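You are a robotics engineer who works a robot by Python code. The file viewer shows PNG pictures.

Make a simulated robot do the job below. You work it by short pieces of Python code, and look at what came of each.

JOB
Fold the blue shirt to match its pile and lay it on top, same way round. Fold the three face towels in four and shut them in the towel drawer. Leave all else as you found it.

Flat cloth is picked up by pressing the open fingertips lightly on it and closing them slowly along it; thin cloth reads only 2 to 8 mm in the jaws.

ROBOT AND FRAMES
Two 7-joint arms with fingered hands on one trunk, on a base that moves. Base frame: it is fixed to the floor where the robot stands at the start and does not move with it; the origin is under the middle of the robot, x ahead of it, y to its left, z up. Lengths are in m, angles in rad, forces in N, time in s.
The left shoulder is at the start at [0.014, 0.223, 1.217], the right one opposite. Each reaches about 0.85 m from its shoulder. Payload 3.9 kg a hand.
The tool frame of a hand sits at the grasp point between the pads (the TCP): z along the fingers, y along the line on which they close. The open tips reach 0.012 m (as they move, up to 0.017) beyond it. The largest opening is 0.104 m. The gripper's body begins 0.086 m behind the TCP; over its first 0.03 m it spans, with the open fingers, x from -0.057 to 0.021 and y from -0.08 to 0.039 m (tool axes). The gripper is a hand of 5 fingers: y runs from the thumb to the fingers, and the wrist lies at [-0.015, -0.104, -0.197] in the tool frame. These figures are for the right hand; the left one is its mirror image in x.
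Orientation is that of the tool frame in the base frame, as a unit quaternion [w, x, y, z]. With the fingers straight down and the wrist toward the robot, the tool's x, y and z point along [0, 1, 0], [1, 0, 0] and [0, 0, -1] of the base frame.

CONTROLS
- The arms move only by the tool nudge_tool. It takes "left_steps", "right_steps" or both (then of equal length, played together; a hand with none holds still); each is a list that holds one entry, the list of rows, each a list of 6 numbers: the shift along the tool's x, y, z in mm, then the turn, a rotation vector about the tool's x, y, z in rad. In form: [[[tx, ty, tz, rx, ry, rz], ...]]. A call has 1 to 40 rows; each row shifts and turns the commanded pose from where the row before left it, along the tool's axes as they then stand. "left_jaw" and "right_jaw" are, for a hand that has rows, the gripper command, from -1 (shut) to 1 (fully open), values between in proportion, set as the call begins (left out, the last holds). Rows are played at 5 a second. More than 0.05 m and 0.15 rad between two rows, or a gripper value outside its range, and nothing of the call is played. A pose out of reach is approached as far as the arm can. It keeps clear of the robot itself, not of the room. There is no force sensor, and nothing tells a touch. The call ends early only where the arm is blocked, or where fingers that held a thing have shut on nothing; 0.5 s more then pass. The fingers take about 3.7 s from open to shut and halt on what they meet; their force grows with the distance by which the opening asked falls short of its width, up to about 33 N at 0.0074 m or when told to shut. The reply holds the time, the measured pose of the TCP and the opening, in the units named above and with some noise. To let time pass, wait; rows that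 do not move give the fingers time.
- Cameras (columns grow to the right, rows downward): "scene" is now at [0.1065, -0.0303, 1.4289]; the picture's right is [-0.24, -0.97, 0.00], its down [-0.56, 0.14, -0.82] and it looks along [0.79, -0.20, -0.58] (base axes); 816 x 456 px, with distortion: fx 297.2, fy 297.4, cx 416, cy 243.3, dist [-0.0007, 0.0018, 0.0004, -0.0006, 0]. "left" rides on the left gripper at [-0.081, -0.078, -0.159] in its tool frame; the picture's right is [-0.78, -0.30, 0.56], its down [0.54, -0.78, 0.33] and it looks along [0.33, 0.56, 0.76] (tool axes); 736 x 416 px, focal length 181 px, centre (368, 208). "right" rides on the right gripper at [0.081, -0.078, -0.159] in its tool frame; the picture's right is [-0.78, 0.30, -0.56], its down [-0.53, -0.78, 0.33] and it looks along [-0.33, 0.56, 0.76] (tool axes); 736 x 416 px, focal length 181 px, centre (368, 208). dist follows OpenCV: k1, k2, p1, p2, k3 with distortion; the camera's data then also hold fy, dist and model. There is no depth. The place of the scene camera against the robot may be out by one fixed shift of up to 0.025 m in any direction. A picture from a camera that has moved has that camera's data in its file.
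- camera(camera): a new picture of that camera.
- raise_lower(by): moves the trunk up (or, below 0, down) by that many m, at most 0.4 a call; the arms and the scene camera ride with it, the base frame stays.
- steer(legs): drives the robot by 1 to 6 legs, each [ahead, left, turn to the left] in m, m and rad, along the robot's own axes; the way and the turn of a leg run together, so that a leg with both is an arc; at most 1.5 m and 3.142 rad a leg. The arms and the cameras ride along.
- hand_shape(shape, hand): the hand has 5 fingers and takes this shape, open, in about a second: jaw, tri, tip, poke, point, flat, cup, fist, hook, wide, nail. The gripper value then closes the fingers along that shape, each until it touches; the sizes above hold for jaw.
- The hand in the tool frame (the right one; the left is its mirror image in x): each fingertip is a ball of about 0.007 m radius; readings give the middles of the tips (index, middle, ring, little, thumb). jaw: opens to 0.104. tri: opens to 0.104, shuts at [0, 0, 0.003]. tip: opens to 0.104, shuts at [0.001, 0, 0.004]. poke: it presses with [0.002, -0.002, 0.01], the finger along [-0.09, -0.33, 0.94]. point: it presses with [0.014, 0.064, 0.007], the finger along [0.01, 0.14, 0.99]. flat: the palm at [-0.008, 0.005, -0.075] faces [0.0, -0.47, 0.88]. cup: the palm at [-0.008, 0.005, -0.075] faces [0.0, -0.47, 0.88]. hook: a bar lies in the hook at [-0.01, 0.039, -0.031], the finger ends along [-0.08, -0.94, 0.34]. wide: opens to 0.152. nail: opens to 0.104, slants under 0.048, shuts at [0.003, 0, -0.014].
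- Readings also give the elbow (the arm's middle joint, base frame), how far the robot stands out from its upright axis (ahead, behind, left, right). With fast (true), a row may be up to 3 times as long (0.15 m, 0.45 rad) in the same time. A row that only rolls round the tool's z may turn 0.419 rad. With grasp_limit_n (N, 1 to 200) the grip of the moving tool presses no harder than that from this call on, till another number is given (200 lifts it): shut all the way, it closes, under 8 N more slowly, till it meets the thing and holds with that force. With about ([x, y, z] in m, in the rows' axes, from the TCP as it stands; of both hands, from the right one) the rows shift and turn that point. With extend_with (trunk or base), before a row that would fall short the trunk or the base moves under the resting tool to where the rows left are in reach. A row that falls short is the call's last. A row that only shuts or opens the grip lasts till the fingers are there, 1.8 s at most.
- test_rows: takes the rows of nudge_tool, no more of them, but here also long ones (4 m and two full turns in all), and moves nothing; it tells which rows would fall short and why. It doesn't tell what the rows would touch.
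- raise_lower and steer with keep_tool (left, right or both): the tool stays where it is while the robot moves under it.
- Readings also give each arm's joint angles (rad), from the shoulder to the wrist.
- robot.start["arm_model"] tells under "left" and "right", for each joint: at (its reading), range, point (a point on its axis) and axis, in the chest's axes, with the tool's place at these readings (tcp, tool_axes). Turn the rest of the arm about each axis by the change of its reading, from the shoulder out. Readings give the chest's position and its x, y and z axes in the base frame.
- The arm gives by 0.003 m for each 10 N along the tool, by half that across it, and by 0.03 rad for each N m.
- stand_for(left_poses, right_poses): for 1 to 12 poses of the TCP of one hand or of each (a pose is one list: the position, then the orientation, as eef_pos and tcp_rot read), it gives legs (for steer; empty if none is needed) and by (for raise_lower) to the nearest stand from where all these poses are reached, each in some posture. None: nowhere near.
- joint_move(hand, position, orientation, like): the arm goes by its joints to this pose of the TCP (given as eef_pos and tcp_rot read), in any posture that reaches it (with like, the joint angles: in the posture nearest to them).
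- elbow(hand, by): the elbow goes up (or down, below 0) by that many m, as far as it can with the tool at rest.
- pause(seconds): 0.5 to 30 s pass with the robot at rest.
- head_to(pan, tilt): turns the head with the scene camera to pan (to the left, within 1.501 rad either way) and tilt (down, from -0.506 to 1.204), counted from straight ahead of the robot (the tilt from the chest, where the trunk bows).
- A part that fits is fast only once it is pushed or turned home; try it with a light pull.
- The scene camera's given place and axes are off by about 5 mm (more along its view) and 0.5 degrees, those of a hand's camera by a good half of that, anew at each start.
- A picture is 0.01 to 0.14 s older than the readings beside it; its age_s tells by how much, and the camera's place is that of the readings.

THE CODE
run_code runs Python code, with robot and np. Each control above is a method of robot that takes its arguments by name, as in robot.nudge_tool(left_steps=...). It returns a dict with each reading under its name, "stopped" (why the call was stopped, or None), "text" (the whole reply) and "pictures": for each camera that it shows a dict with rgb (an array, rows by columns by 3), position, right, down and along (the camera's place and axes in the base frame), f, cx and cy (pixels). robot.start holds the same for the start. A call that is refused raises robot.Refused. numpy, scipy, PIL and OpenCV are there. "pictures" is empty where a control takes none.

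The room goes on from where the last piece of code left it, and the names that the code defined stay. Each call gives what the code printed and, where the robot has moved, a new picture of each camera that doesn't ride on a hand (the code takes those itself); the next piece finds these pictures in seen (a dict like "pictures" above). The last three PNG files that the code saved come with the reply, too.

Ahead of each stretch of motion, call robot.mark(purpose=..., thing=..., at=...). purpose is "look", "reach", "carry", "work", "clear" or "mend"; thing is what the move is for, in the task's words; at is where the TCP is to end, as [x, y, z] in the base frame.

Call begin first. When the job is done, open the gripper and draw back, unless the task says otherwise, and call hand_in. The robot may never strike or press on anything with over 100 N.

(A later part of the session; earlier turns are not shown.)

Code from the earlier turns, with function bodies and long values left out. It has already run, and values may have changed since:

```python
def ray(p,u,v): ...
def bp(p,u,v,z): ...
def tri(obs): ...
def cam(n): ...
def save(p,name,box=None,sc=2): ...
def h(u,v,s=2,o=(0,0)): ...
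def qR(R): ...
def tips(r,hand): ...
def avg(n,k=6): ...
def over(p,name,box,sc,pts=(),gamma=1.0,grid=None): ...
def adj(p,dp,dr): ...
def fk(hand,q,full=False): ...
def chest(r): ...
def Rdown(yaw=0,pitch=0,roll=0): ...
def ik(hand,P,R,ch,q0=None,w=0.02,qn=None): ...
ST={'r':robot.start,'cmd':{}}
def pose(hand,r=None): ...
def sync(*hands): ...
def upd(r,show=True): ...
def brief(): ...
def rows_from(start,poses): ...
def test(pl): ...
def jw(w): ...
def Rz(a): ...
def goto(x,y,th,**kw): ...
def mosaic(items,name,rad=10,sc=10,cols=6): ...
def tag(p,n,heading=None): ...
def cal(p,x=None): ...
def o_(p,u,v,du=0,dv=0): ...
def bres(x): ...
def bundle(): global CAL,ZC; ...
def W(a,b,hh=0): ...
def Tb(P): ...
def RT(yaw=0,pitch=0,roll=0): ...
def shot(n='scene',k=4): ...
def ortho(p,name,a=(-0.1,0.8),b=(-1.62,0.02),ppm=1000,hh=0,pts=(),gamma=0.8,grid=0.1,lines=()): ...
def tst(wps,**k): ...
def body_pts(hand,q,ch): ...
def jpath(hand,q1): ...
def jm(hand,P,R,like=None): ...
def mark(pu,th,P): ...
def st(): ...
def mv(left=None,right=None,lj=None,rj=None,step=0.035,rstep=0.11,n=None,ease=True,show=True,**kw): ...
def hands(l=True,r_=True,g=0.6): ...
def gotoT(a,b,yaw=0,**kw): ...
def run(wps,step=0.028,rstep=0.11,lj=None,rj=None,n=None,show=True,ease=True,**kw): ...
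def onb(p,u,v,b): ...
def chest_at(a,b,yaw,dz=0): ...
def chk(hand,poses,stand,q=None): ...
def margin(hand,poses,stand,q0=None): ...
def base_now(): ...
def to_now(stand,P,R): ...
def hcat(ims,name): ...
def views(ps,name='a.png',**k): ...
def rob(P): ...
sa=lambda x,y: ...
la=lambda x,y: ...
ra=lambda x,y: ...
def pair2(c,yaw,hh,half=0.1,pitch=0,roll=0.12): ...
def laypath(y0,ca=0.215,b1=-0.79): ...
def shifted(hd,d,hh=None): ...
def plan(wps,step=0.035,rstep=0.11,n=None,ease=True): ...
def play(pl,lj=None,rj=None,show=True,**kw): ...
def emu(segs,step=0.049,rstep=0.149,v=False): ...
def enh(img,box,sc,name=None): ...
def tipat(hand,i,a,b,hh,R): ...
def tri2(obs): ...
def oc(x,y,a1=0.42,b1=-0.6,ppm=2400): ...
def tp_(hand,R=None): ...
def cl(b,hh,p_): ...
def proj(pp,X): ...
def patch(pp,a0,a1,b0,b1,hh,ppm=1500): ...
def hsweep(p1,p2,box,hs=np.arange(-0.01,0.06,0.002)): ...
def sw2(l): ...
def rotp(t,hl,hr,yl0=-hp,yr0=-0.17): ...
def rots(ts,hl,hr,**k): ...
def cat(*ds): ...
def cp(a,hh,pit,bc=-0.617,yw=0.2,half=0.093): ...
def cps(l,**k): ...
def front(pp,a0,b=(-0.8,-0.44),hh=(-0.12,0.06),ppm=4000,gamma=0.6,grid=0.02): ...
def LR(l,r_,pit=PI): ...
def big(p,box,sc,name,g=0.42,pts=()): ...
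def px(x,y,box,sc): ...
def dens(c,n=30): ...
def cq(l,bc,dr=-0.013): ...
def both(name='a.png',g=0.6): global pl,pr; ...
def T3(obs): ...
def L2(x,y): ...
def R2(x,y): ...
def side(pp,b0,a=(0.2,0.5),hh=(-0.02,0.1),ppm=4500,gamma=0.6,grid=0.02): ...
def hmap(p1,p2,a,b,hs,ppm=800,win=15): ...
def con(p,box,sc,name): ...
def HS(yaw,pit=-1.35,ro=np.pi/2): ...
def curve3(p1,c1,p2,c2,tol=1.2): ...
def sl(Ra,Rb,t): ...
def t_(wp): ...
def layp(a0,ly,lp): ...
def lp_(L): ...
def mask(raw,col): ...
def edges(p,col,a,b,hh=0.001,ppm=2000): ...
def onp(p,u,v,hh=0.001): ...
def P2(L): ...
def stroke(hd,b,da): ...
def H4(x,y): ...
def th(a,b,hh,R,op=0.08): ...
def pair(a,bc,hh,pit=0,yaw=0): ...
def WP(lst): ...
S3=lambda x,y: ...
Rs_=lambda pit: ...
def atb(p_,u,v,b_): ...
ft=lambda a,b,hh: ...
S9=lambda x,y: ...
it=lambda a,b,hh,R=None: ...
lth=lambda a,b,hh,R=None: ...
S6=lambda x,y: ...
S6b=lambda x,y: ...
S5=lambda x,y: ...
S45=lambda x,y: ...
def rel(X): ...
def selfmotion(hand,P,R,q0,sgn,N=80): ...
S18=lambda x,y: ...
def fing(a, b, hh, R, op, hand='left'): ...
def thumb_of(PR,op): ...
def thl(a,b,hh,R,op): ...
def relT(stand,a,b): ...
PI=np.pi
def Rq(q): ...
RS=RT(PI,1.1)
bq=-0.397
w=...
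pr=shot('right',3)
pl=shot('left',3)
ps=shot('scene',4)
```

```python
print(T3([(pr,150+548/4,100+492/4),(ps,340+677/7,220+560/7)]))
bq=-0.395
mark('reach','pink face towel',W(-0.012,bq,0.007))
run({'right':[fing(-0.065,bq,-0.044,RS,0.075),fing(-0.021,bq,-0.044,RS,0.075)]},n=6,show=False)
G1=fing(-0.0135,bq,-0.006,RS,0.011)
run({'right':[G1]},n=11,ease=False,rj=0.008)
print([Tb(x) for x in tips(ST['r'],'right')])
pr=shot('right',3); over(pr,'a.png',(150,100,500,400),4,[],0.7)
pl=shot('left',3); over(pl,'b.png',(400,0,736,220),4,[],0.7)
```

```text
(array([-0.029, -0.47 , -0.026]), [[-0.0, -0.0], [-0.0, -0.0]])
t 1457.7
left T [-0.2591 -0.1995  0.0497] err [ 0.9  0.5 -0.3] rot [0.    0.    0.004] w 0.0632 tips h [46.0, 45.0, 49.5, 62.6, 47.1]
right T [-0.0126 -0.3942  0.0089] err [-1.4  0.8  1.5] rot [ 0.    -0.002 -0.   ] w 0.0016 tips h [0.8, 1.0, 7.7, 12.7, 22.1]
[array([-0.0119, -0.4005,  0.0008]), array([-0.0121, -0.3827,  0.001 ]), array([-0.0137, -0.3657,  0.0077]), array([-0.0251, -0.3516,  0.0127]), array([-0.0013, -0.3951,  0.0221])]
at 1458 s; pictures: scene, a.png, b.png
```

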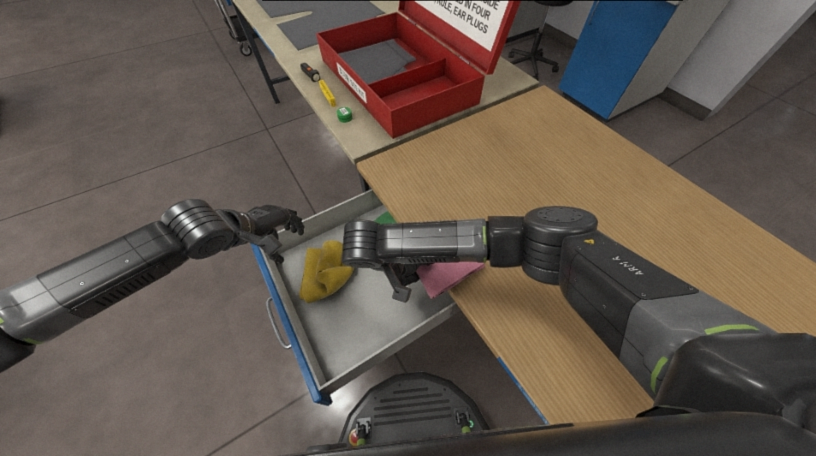

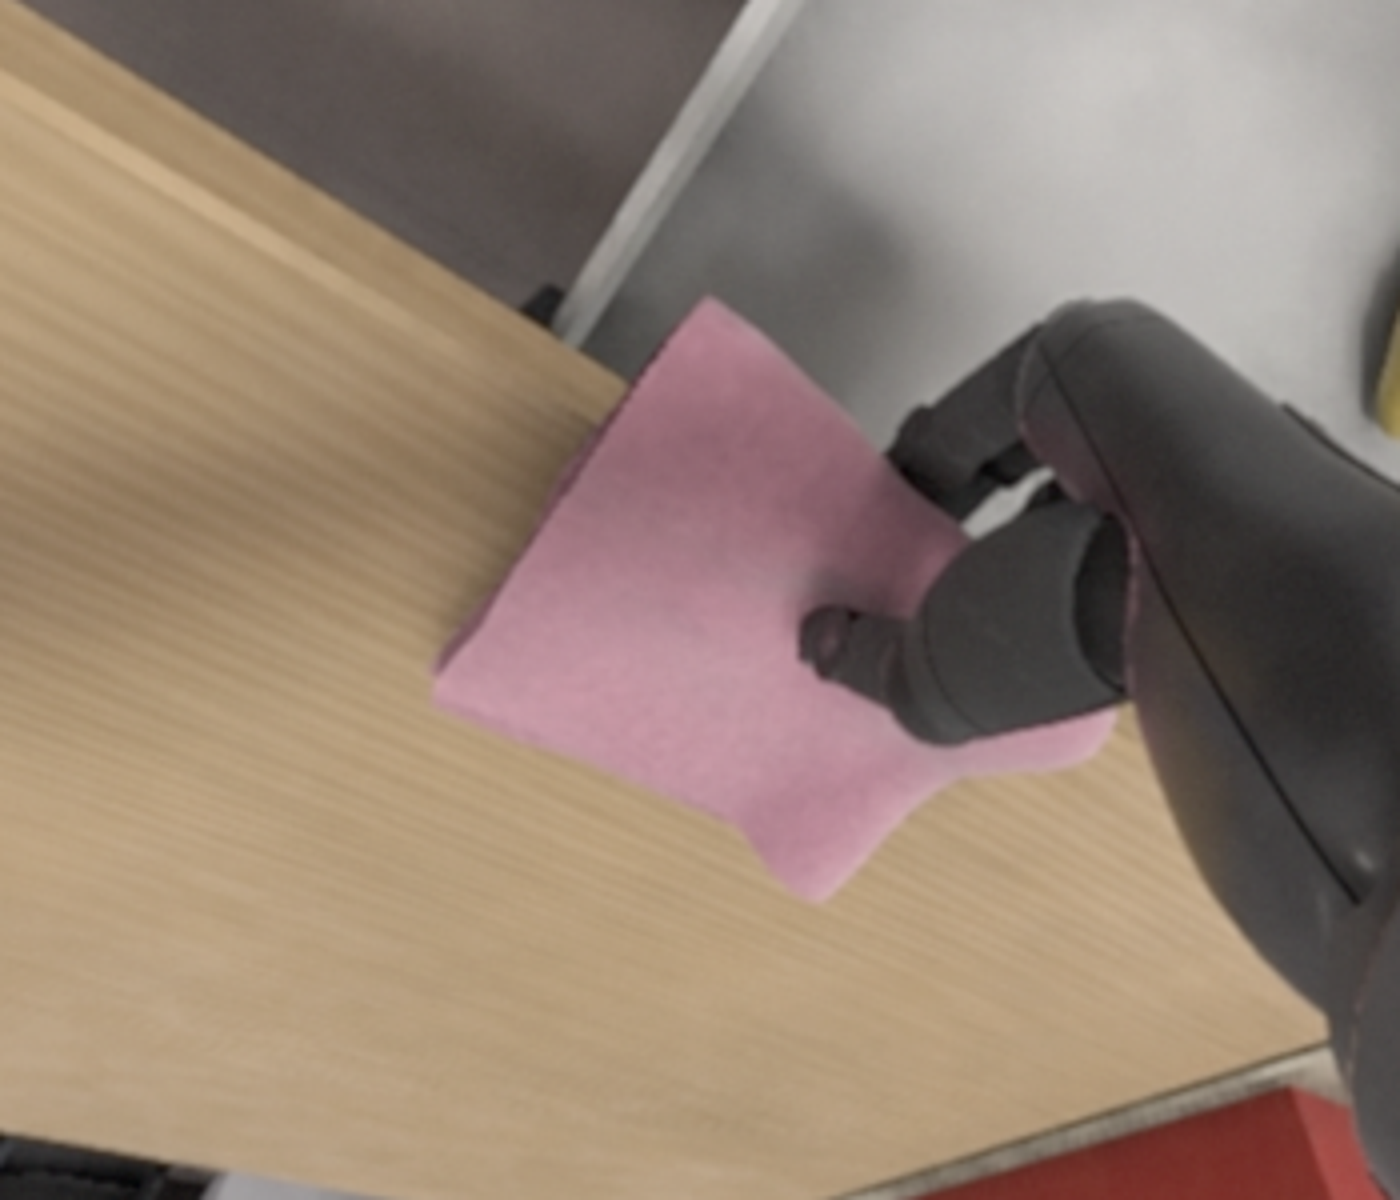

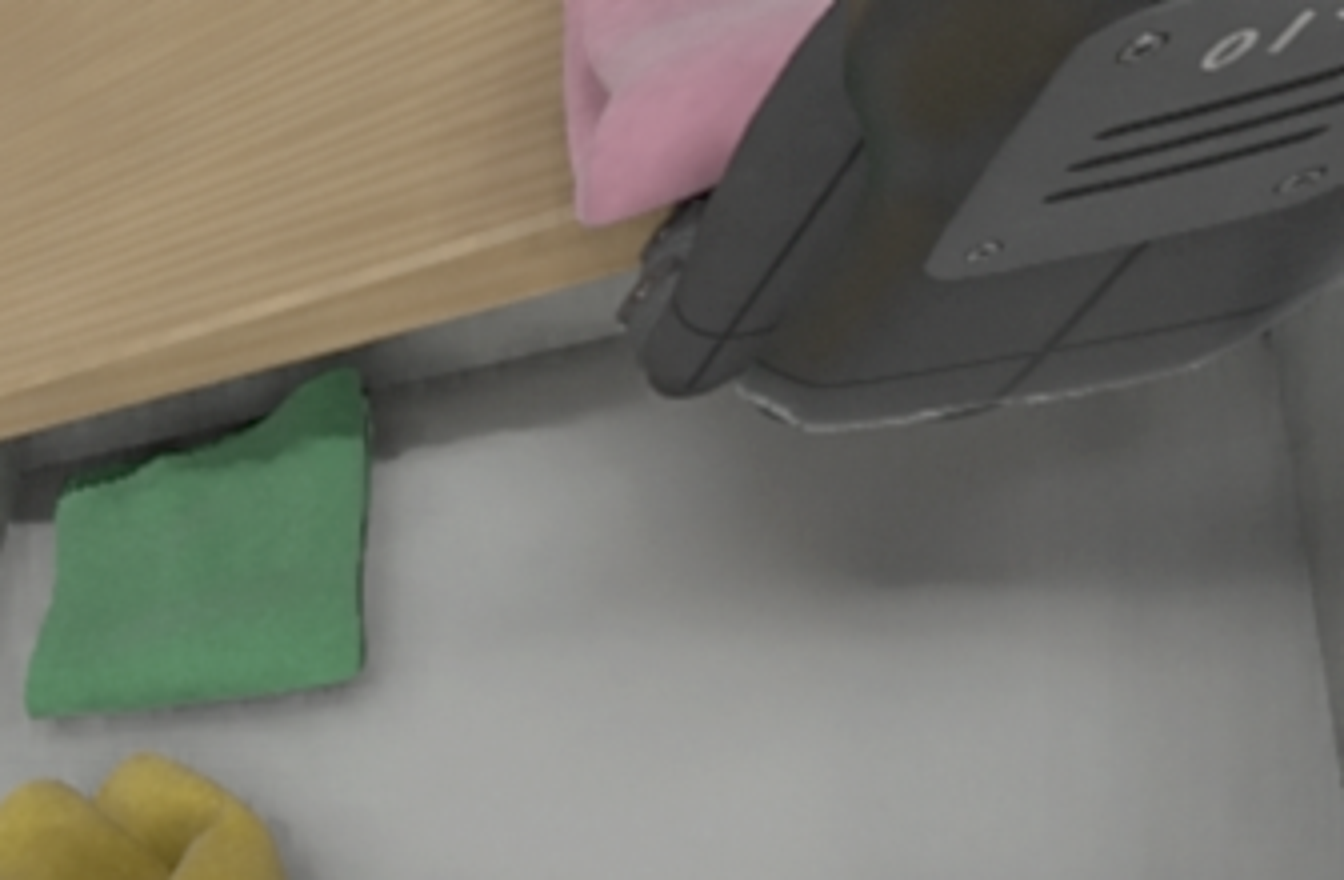

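```python
mark('carry','pink face towel',W(-0.115,-0.388,-0.097))
run({'right':[(W(-0.035,-0.394,-0.008),RT(PI,1.1)),(W(-0.052,-0.392,-0.04),RT(PI,1.08)),(W(-0.062,-0.39,-0.068),RT(PI,1.05)),(W(-0.09,-0.389,-0.082),RT(PI,0.98)),(W(-0.12,-0.388,-0.097),RT(PI,0.88))]},step=0.014)
pr=shot('right',3); over(pr,'a.png',(150,100,500,400),4,[],0.7)
pl=shot('left',3); over(pl,'b.png',(400,0,736,300),3,[],0.7)
```

```text
t 1460.7
left T [-0.2591 -0.1996  0.0498] err [ 0.9  0.4 -0.2] rot [0.    0.    0.004] w 0.0632 tips h [46.1, 45.1, 49.6, 62.7, 47.2]
right T [-0.1213 -0.3879 -0.0949] err [-1.3  0.1  2.1] rot [0.003 0.002 0.004] w 0.0 tips h [-103.2, -101.8, -94.6, -88.3, -84.2]
at 1461 s; pictures: scene, a.png, b.png
```

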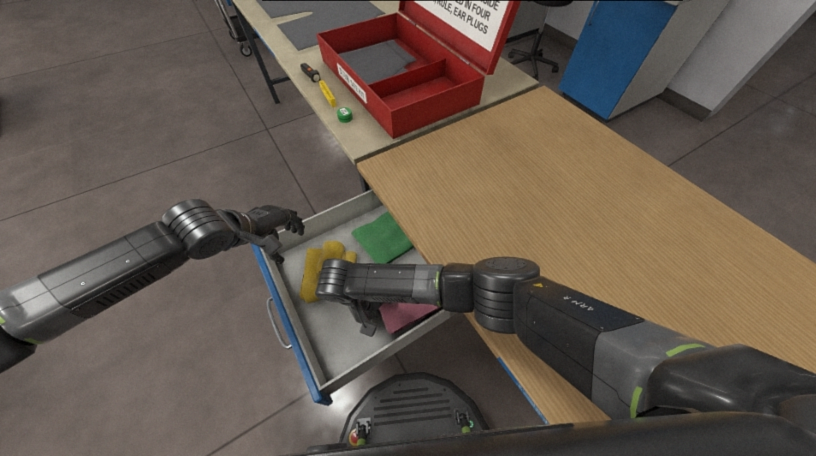

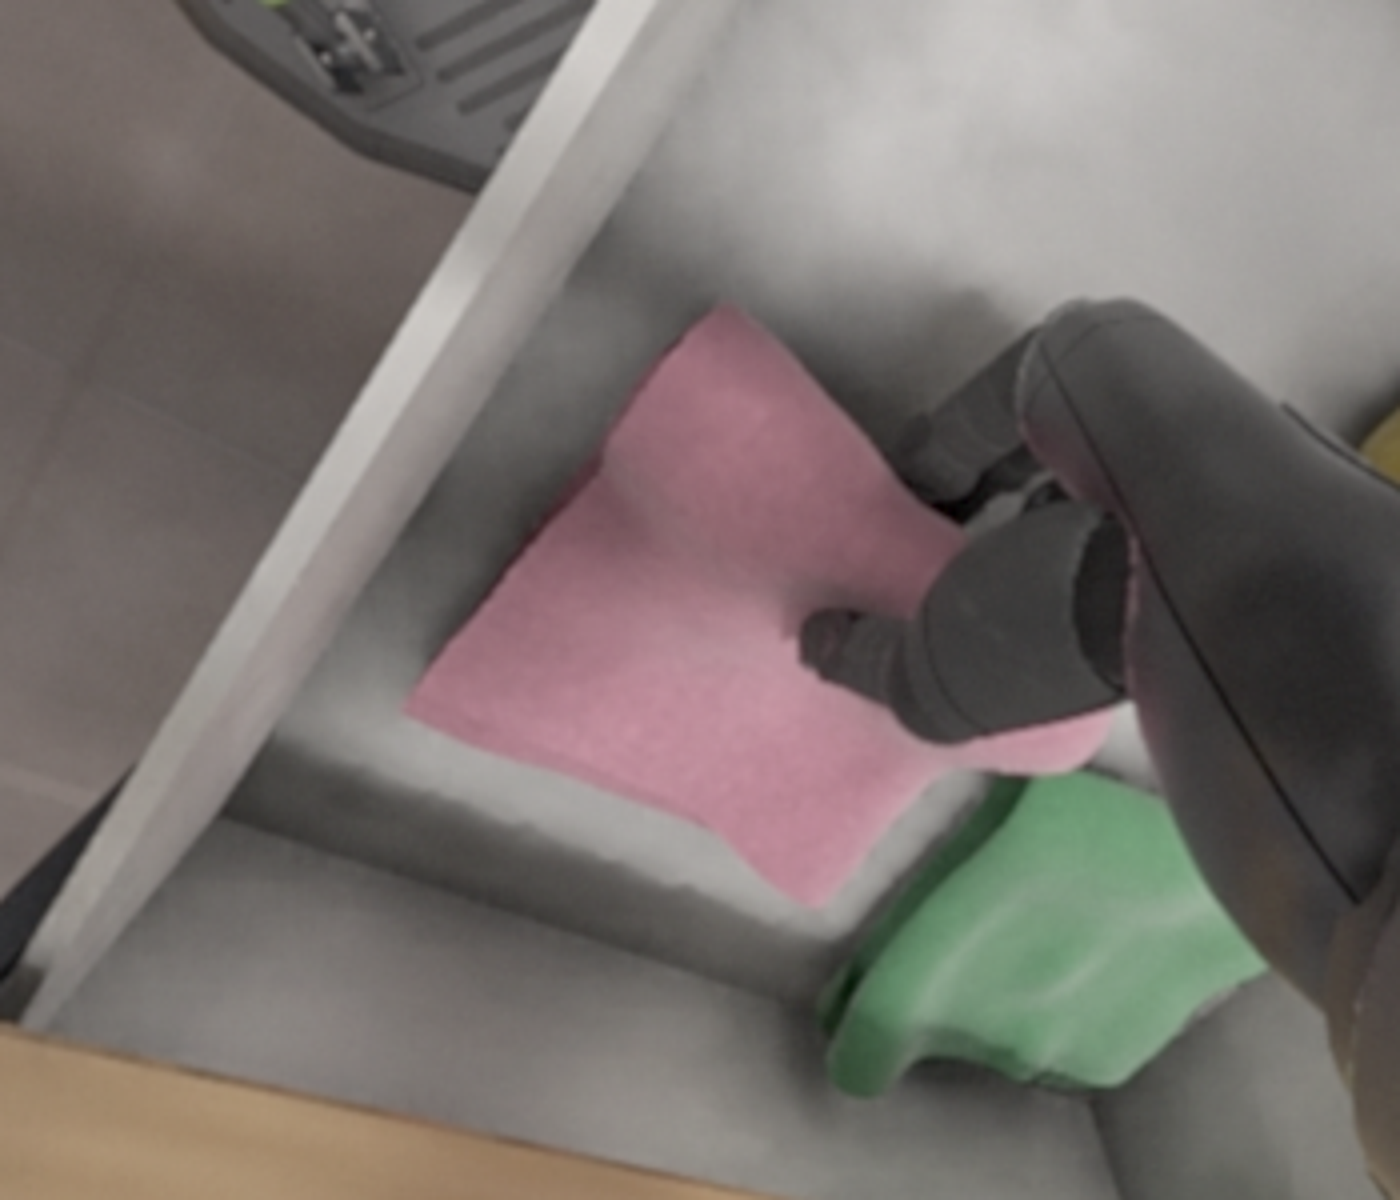

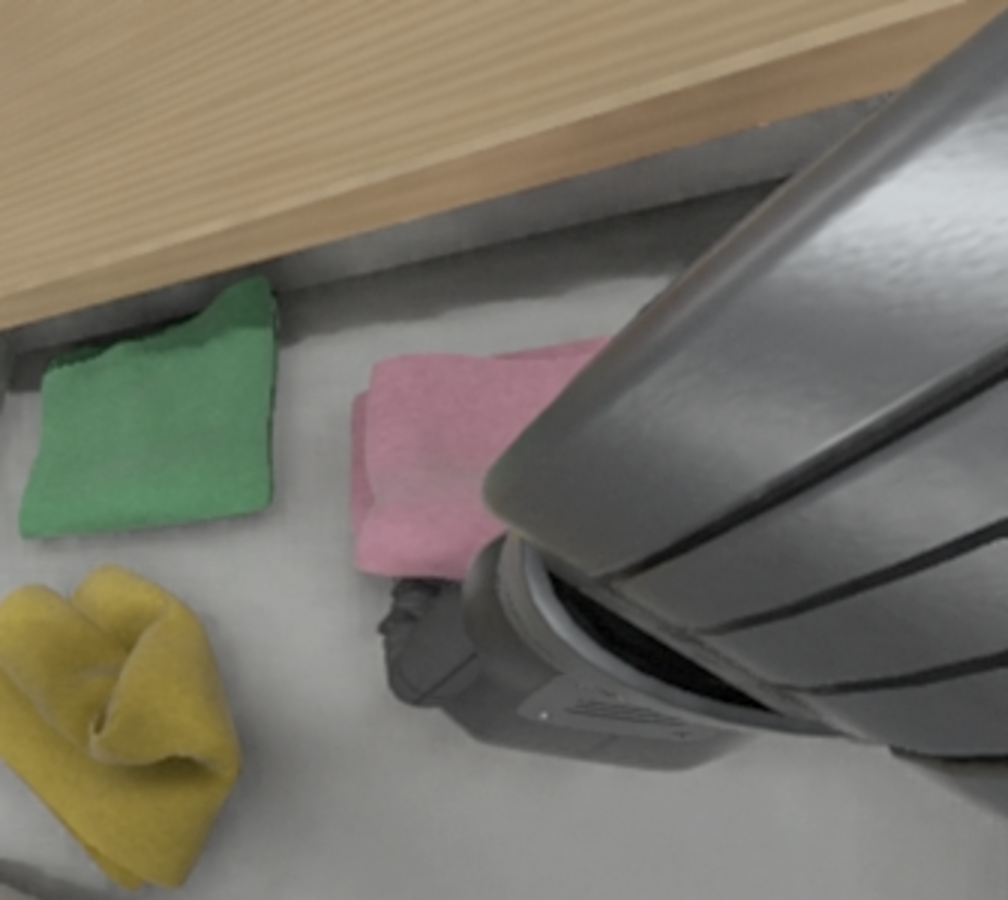

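```python
mark('clear','pink face towel',W(-0.175,-0.388,-0.095))
run({'right':[(W(-0.123,-0.388,-0.092),RT(PI,0.82))]},n=6,rj=0.042,show=False)
run({'right':[(W(-0.15,-0.388,-0.094),RT(PI,0.68)),(W(-0.178,-0.388,-0.095),RT(PI,0.55))]},step=0.012)
pr=shot('right',3); over(pr,'a.png',(150,100,520,416),4,[],0.7)
pl=shot('left',3); over(pl,'b.png',(380,50,736,320),4,[],0.7)
ortho(pr,'c.png',a=(-0.22,0.1),b=(-0.5,-0.1),ppm=2800,hh=-0.116,grid=0.05)
```

```text
t 1463.9
left T [-0.2591 -0.1997  0.0496] err [ 0.9  0.3 -0.4] rot [0.    0.    0.004] w 0.0632 tips h [45.9, 44.9, 49.4, 62.5, 47.0]
right T [-0.1792 -0.3874 -0.0936] err [-1.2  0.6  1.4] rot [-0.001 -0.004  0.004] w 0.0419 tips h [-111.5, -111.3, -107.8, -99.6, -81.1]
at 1464 s; pictures: scene, a.png, b.png, c.png
```

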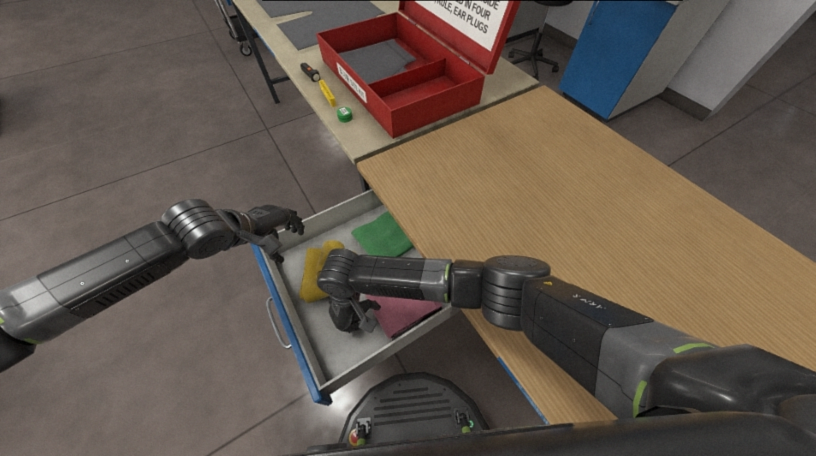

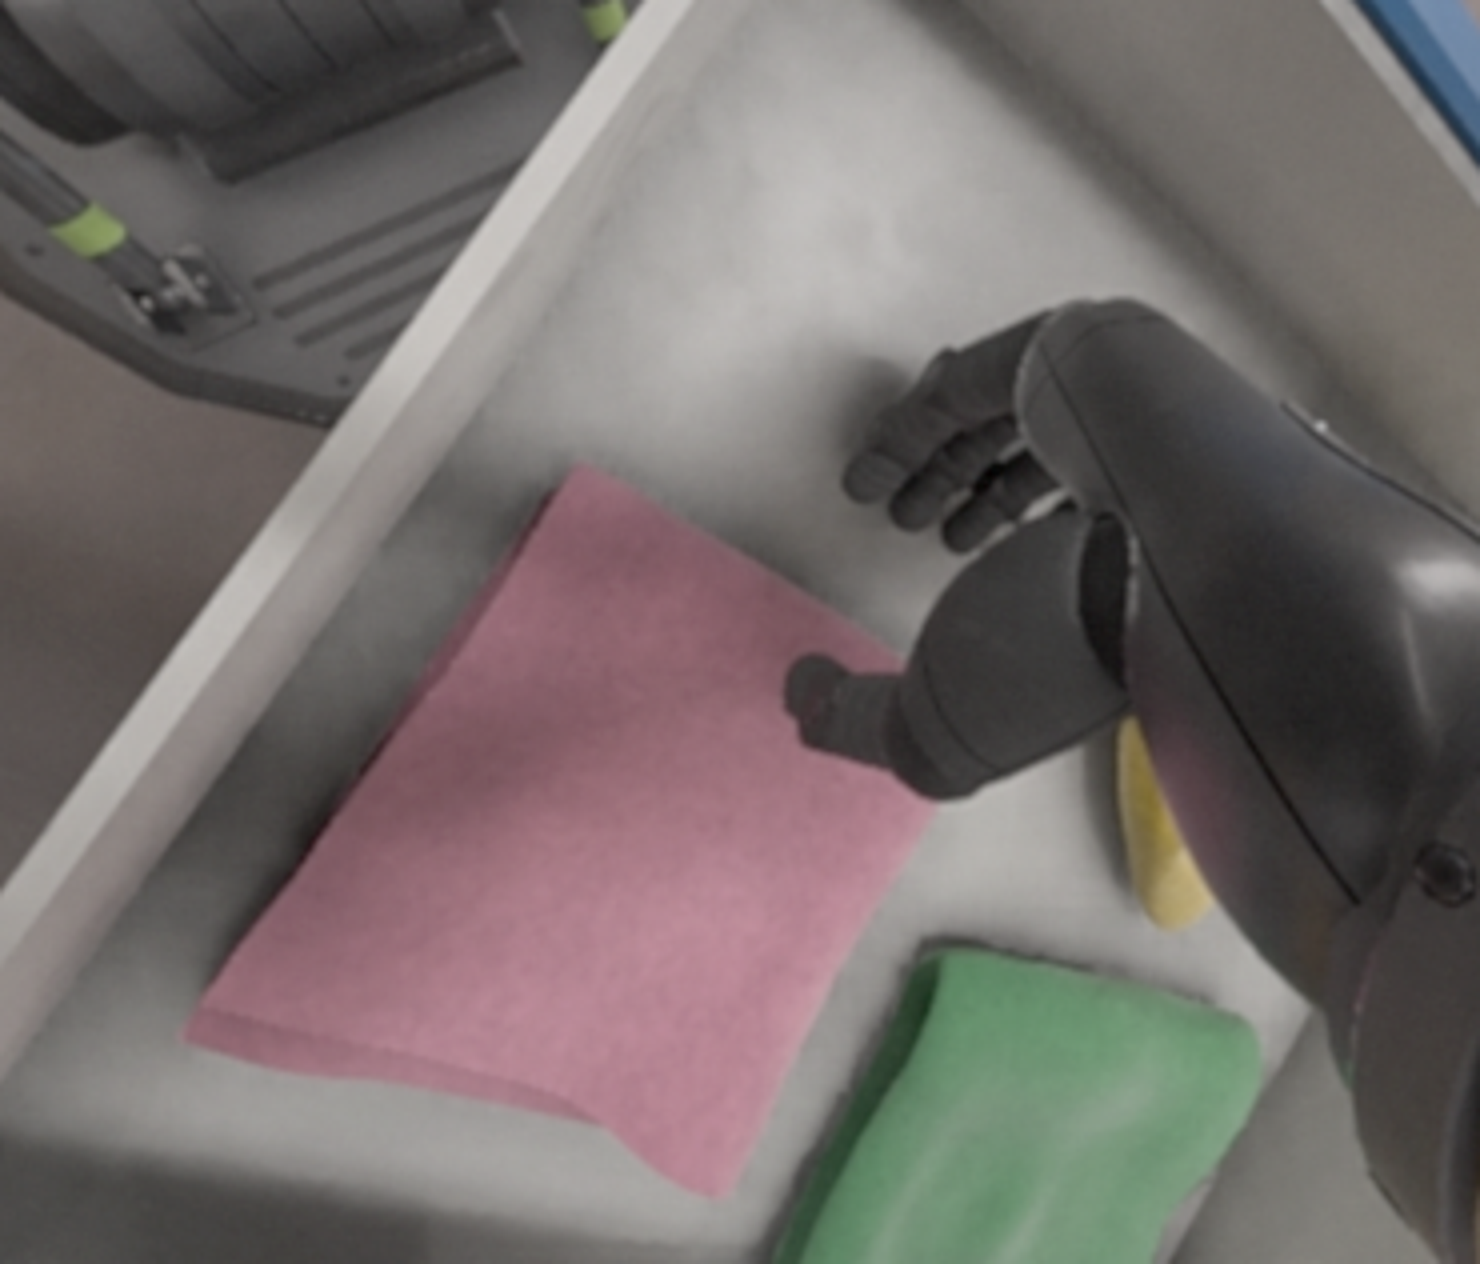

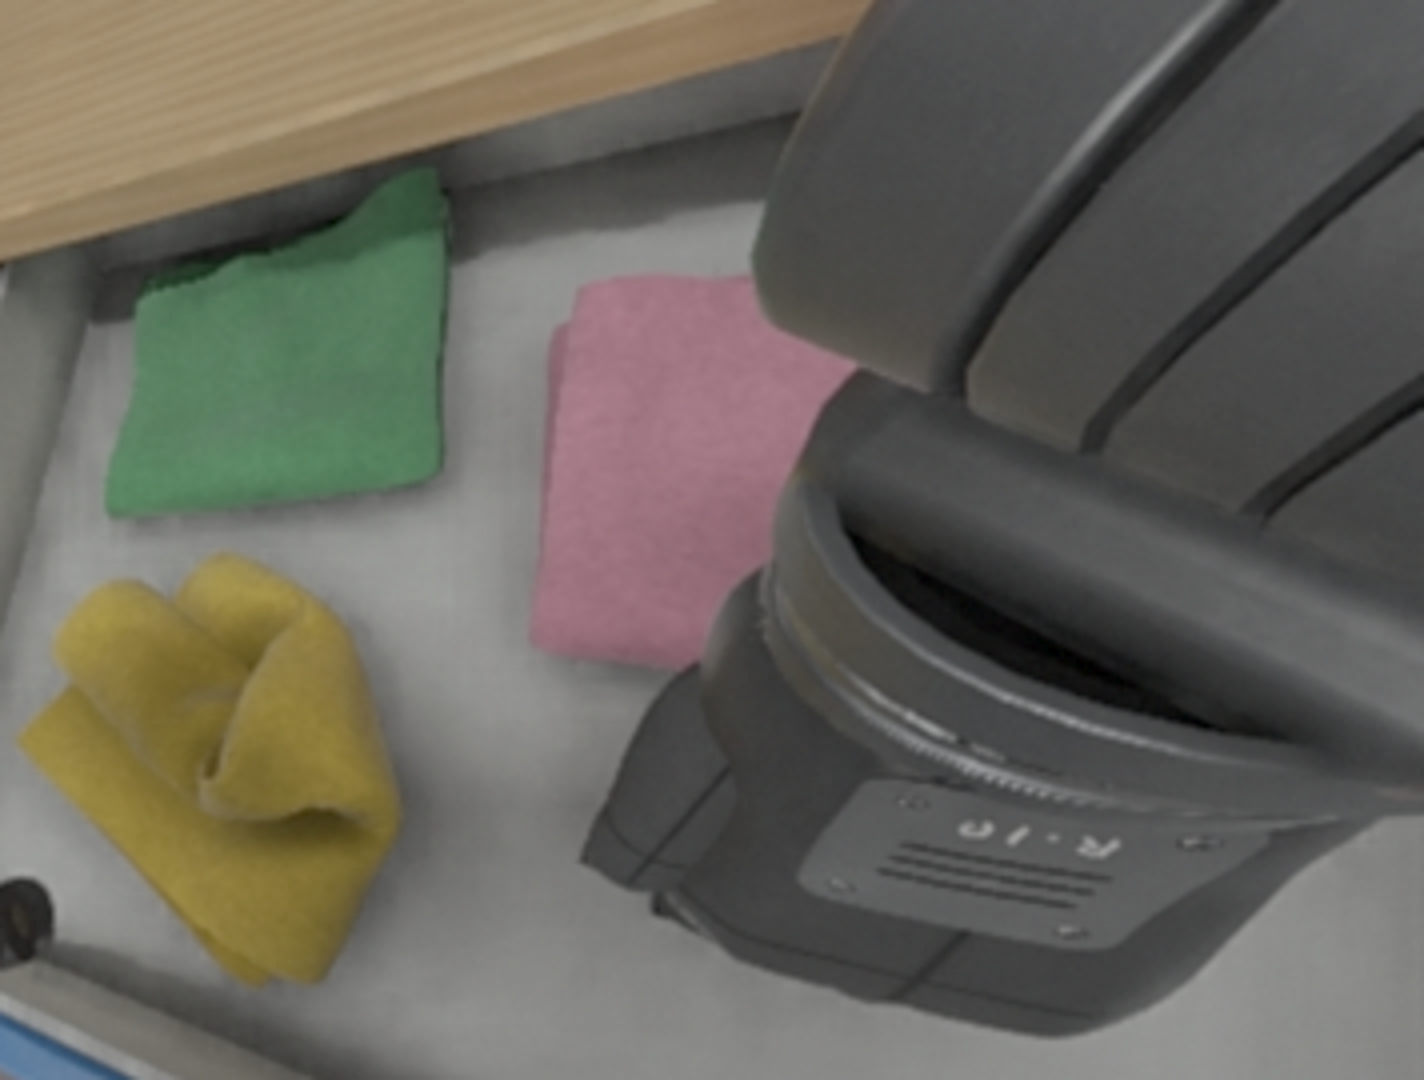

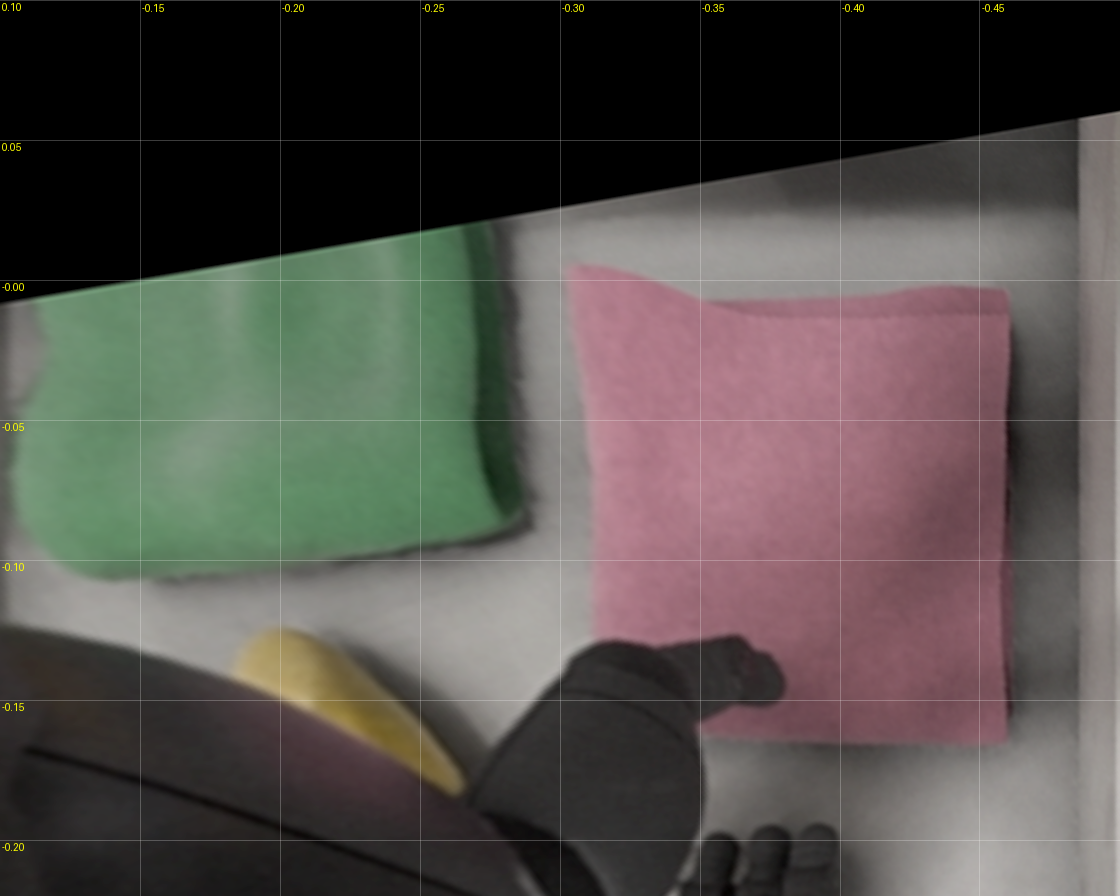

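```python
print([onp(pl,380+u/4,50+v/4,-0.126) for u,v in [(600,160),(780,117),(110,272)]])
Rp=RT(PI,0.82)
mark('reach','pink face towel',fing(-0.13,-0.388,-0.1088,Rp,0.042)[0])
run({'right':[fing(-0.19,-0.388,-0.088,RT(PI,0.62),0.042),fing(-0.145,-0.388,-0.085,RT(PI,0.78),0.042),fing(-0.13,-0.388,-0.1095,Rp,0.042)]},step=0.014)
mark('carry','pink face towel',fing(-0.047,-0.388,-0.1088,Rp,0.042)[0])
run({'right':[fing(-0.047,-0.388,-0.1095,Rp,0.042)]},step=0.012)
pr=shot('right',3); over(pr,'a.png',(150,100,520,416),4,[],0.7)
pl=shot('left',3); over(pl,'b.png',(380,50,736,320),4,[],0.7)
```

```text
[array([ 0.0757, -0.3211, -0.126 ]), array([ 0.0767, -0.375 , -0.126 ]), array([ 0.0753, -0.0838, -0.126 ])]
t 1466.2
left T [-0.2594 -0.1999  0.0499] err [ 0.6  0.1 -0.1] rot [ 0.002 -0.001  0.004] w 0.0632 tips h [46.3, 45.3, 49.8, 62.9, 47.2]
right T [-0.1164 -0.3875 -0.0831] err [-2.9  0.5  2.8] rot [0.005 0.005 0.006] w 0.0411 tips h [-105.8, -104.3, -103.2, -97.1, -64.3]
t 1468.6
left T [-0.2593 -0.1998  0.0499] err [ 0.7  0.2 -0.1] rot [ 0.002 -0.001  0.004] w 0.0632 tips h [46.3, 45.3, 49.8, 62.9, 47.2]
right T [-0.0336 -0.3877 -0.0824] err [-3.1  0.3  3.5] rot [0.006 0.008 0.005] w 0.0442 tips h [-104.7, -105.1, -103.2, -96.3, -63.6]
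at 1469 s; pictures: scene, a.png, b.png
```

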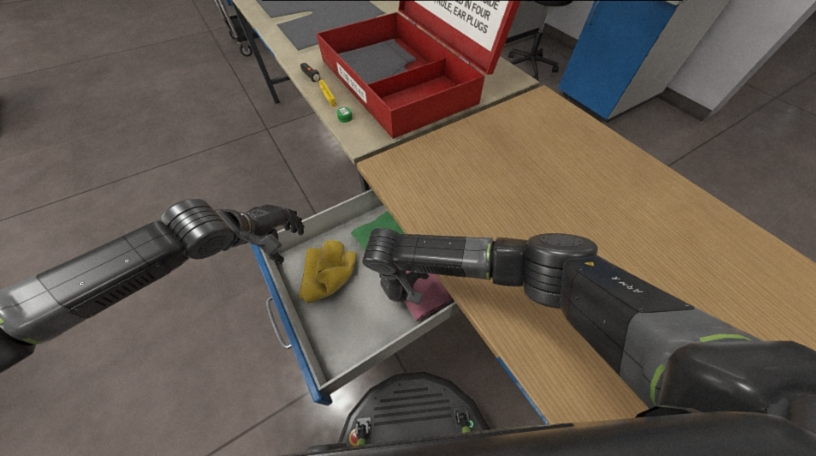

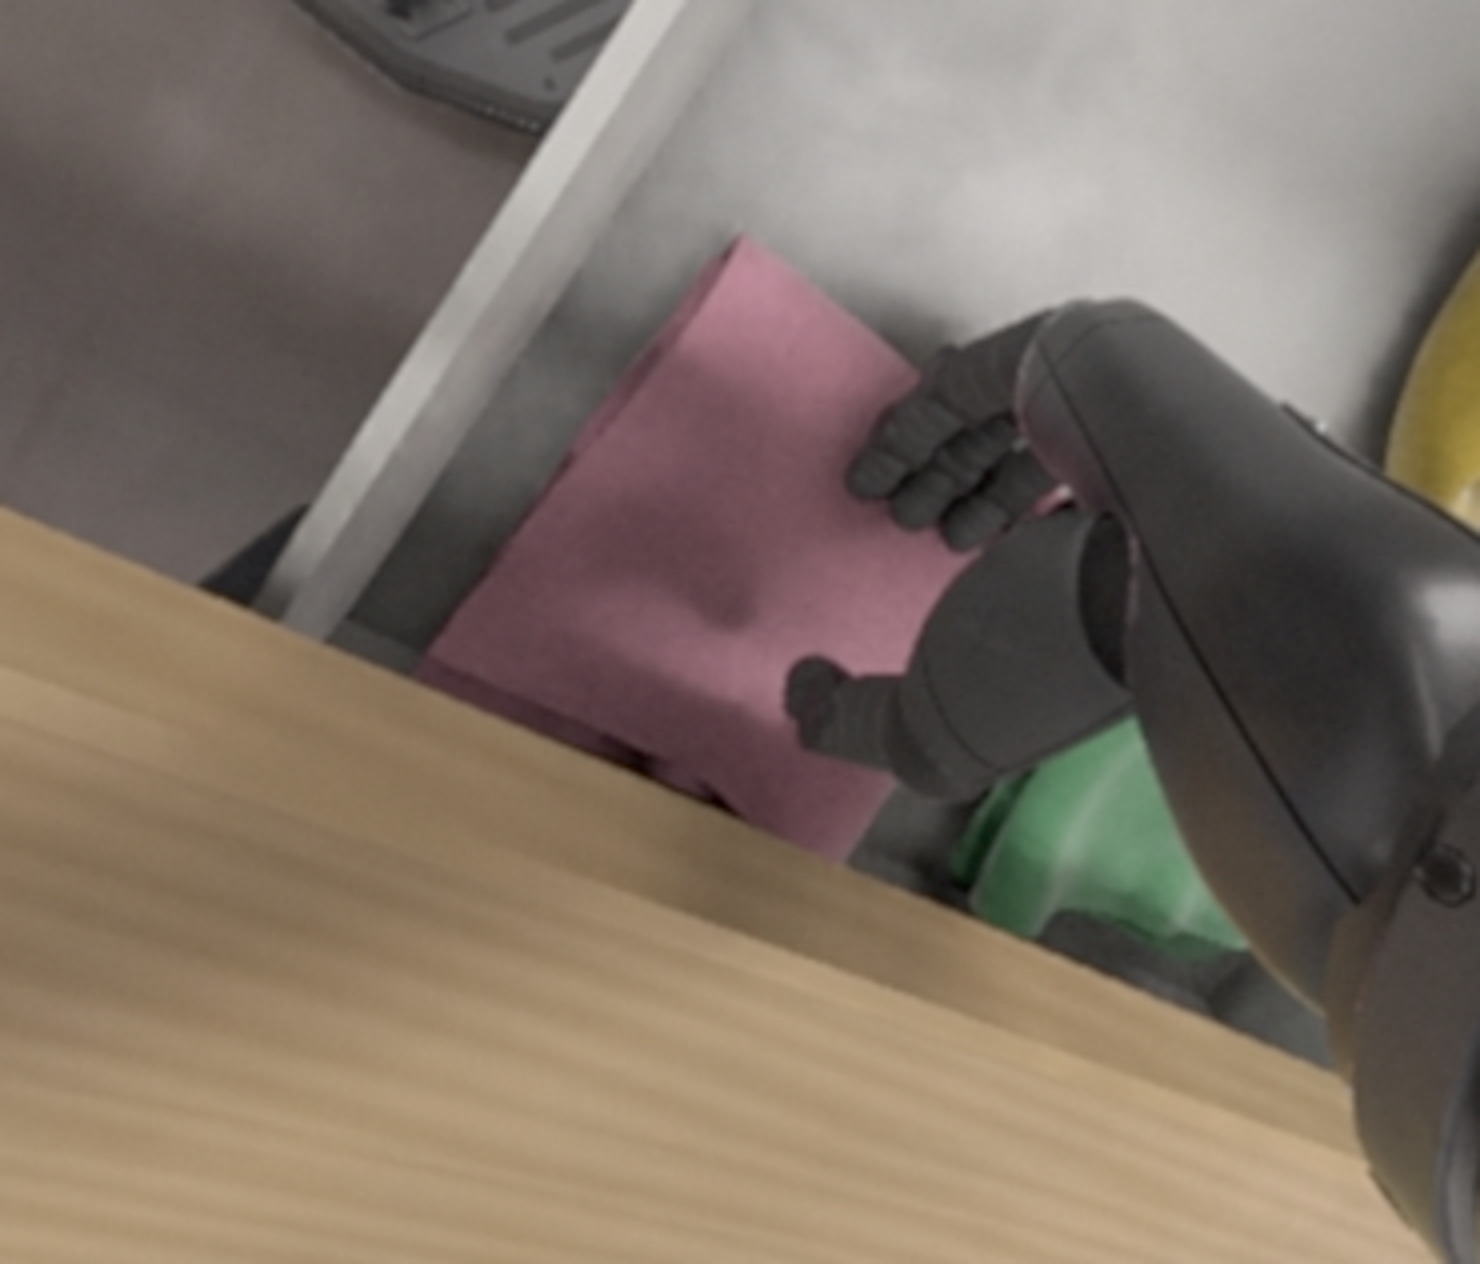

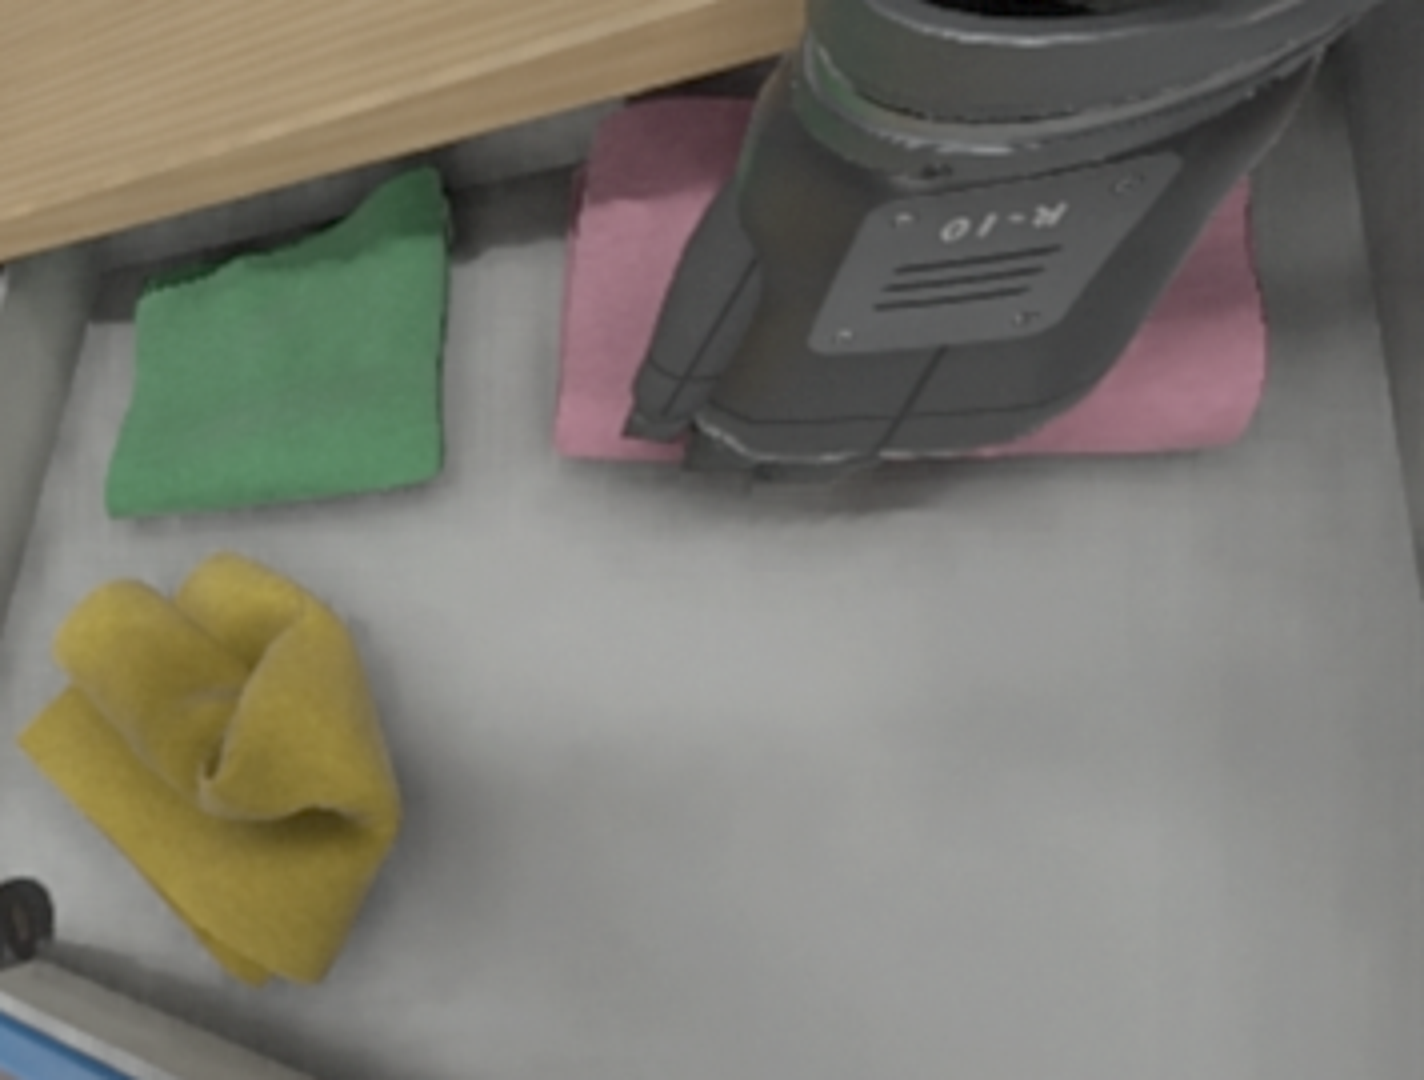

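```python
mark('clear','pink face towel',W(-0.12,-0.36,0.03))
run({'right':[fing(-0.055,-0.388,-0.1088,Rp,0.042)]},n=2,show=False)
run({'right':[fing(-0.062,-0.388,-0.085,Rp,0.042),(W(-0.1,-0.385,-0.02),RT(2.85,0.5)),(W(-0.12,-0.36,0.03),RT(2.3,0.1))]},step=0.022,rstep=0.11)
pr=shot('right',4); over(pr,'a.png',(150,0,520,316),4,[],0.7)
pl=shot('left',4); over(pl,'b.png',(370,170,510,310),8,[],0.7,grid=10)
ps=shot('scene',6); over(ps,'c.png',(280,225,380,315),12,[],0.7,grid=10)
```

```text
t 1472.6
left T [-0.2591 -0.1997  0.0498] err [ 0.9  0.3 -0.2] rot [0.    0.    0.004] w 0.0632 tips h [46.1, 45.1, 49.6, 62.7, 47.2]
right T [-0.1226 -0.3599  0.0319] err [-2.6  0.1  1.9] rot [ 0.     0.001 -0.   ] w 0.0434 tips h [25.1, 25.2, 29.6, 40.8, 31.6]
at 1473 s; pictures: scene, a.png, b.png, c.png
```

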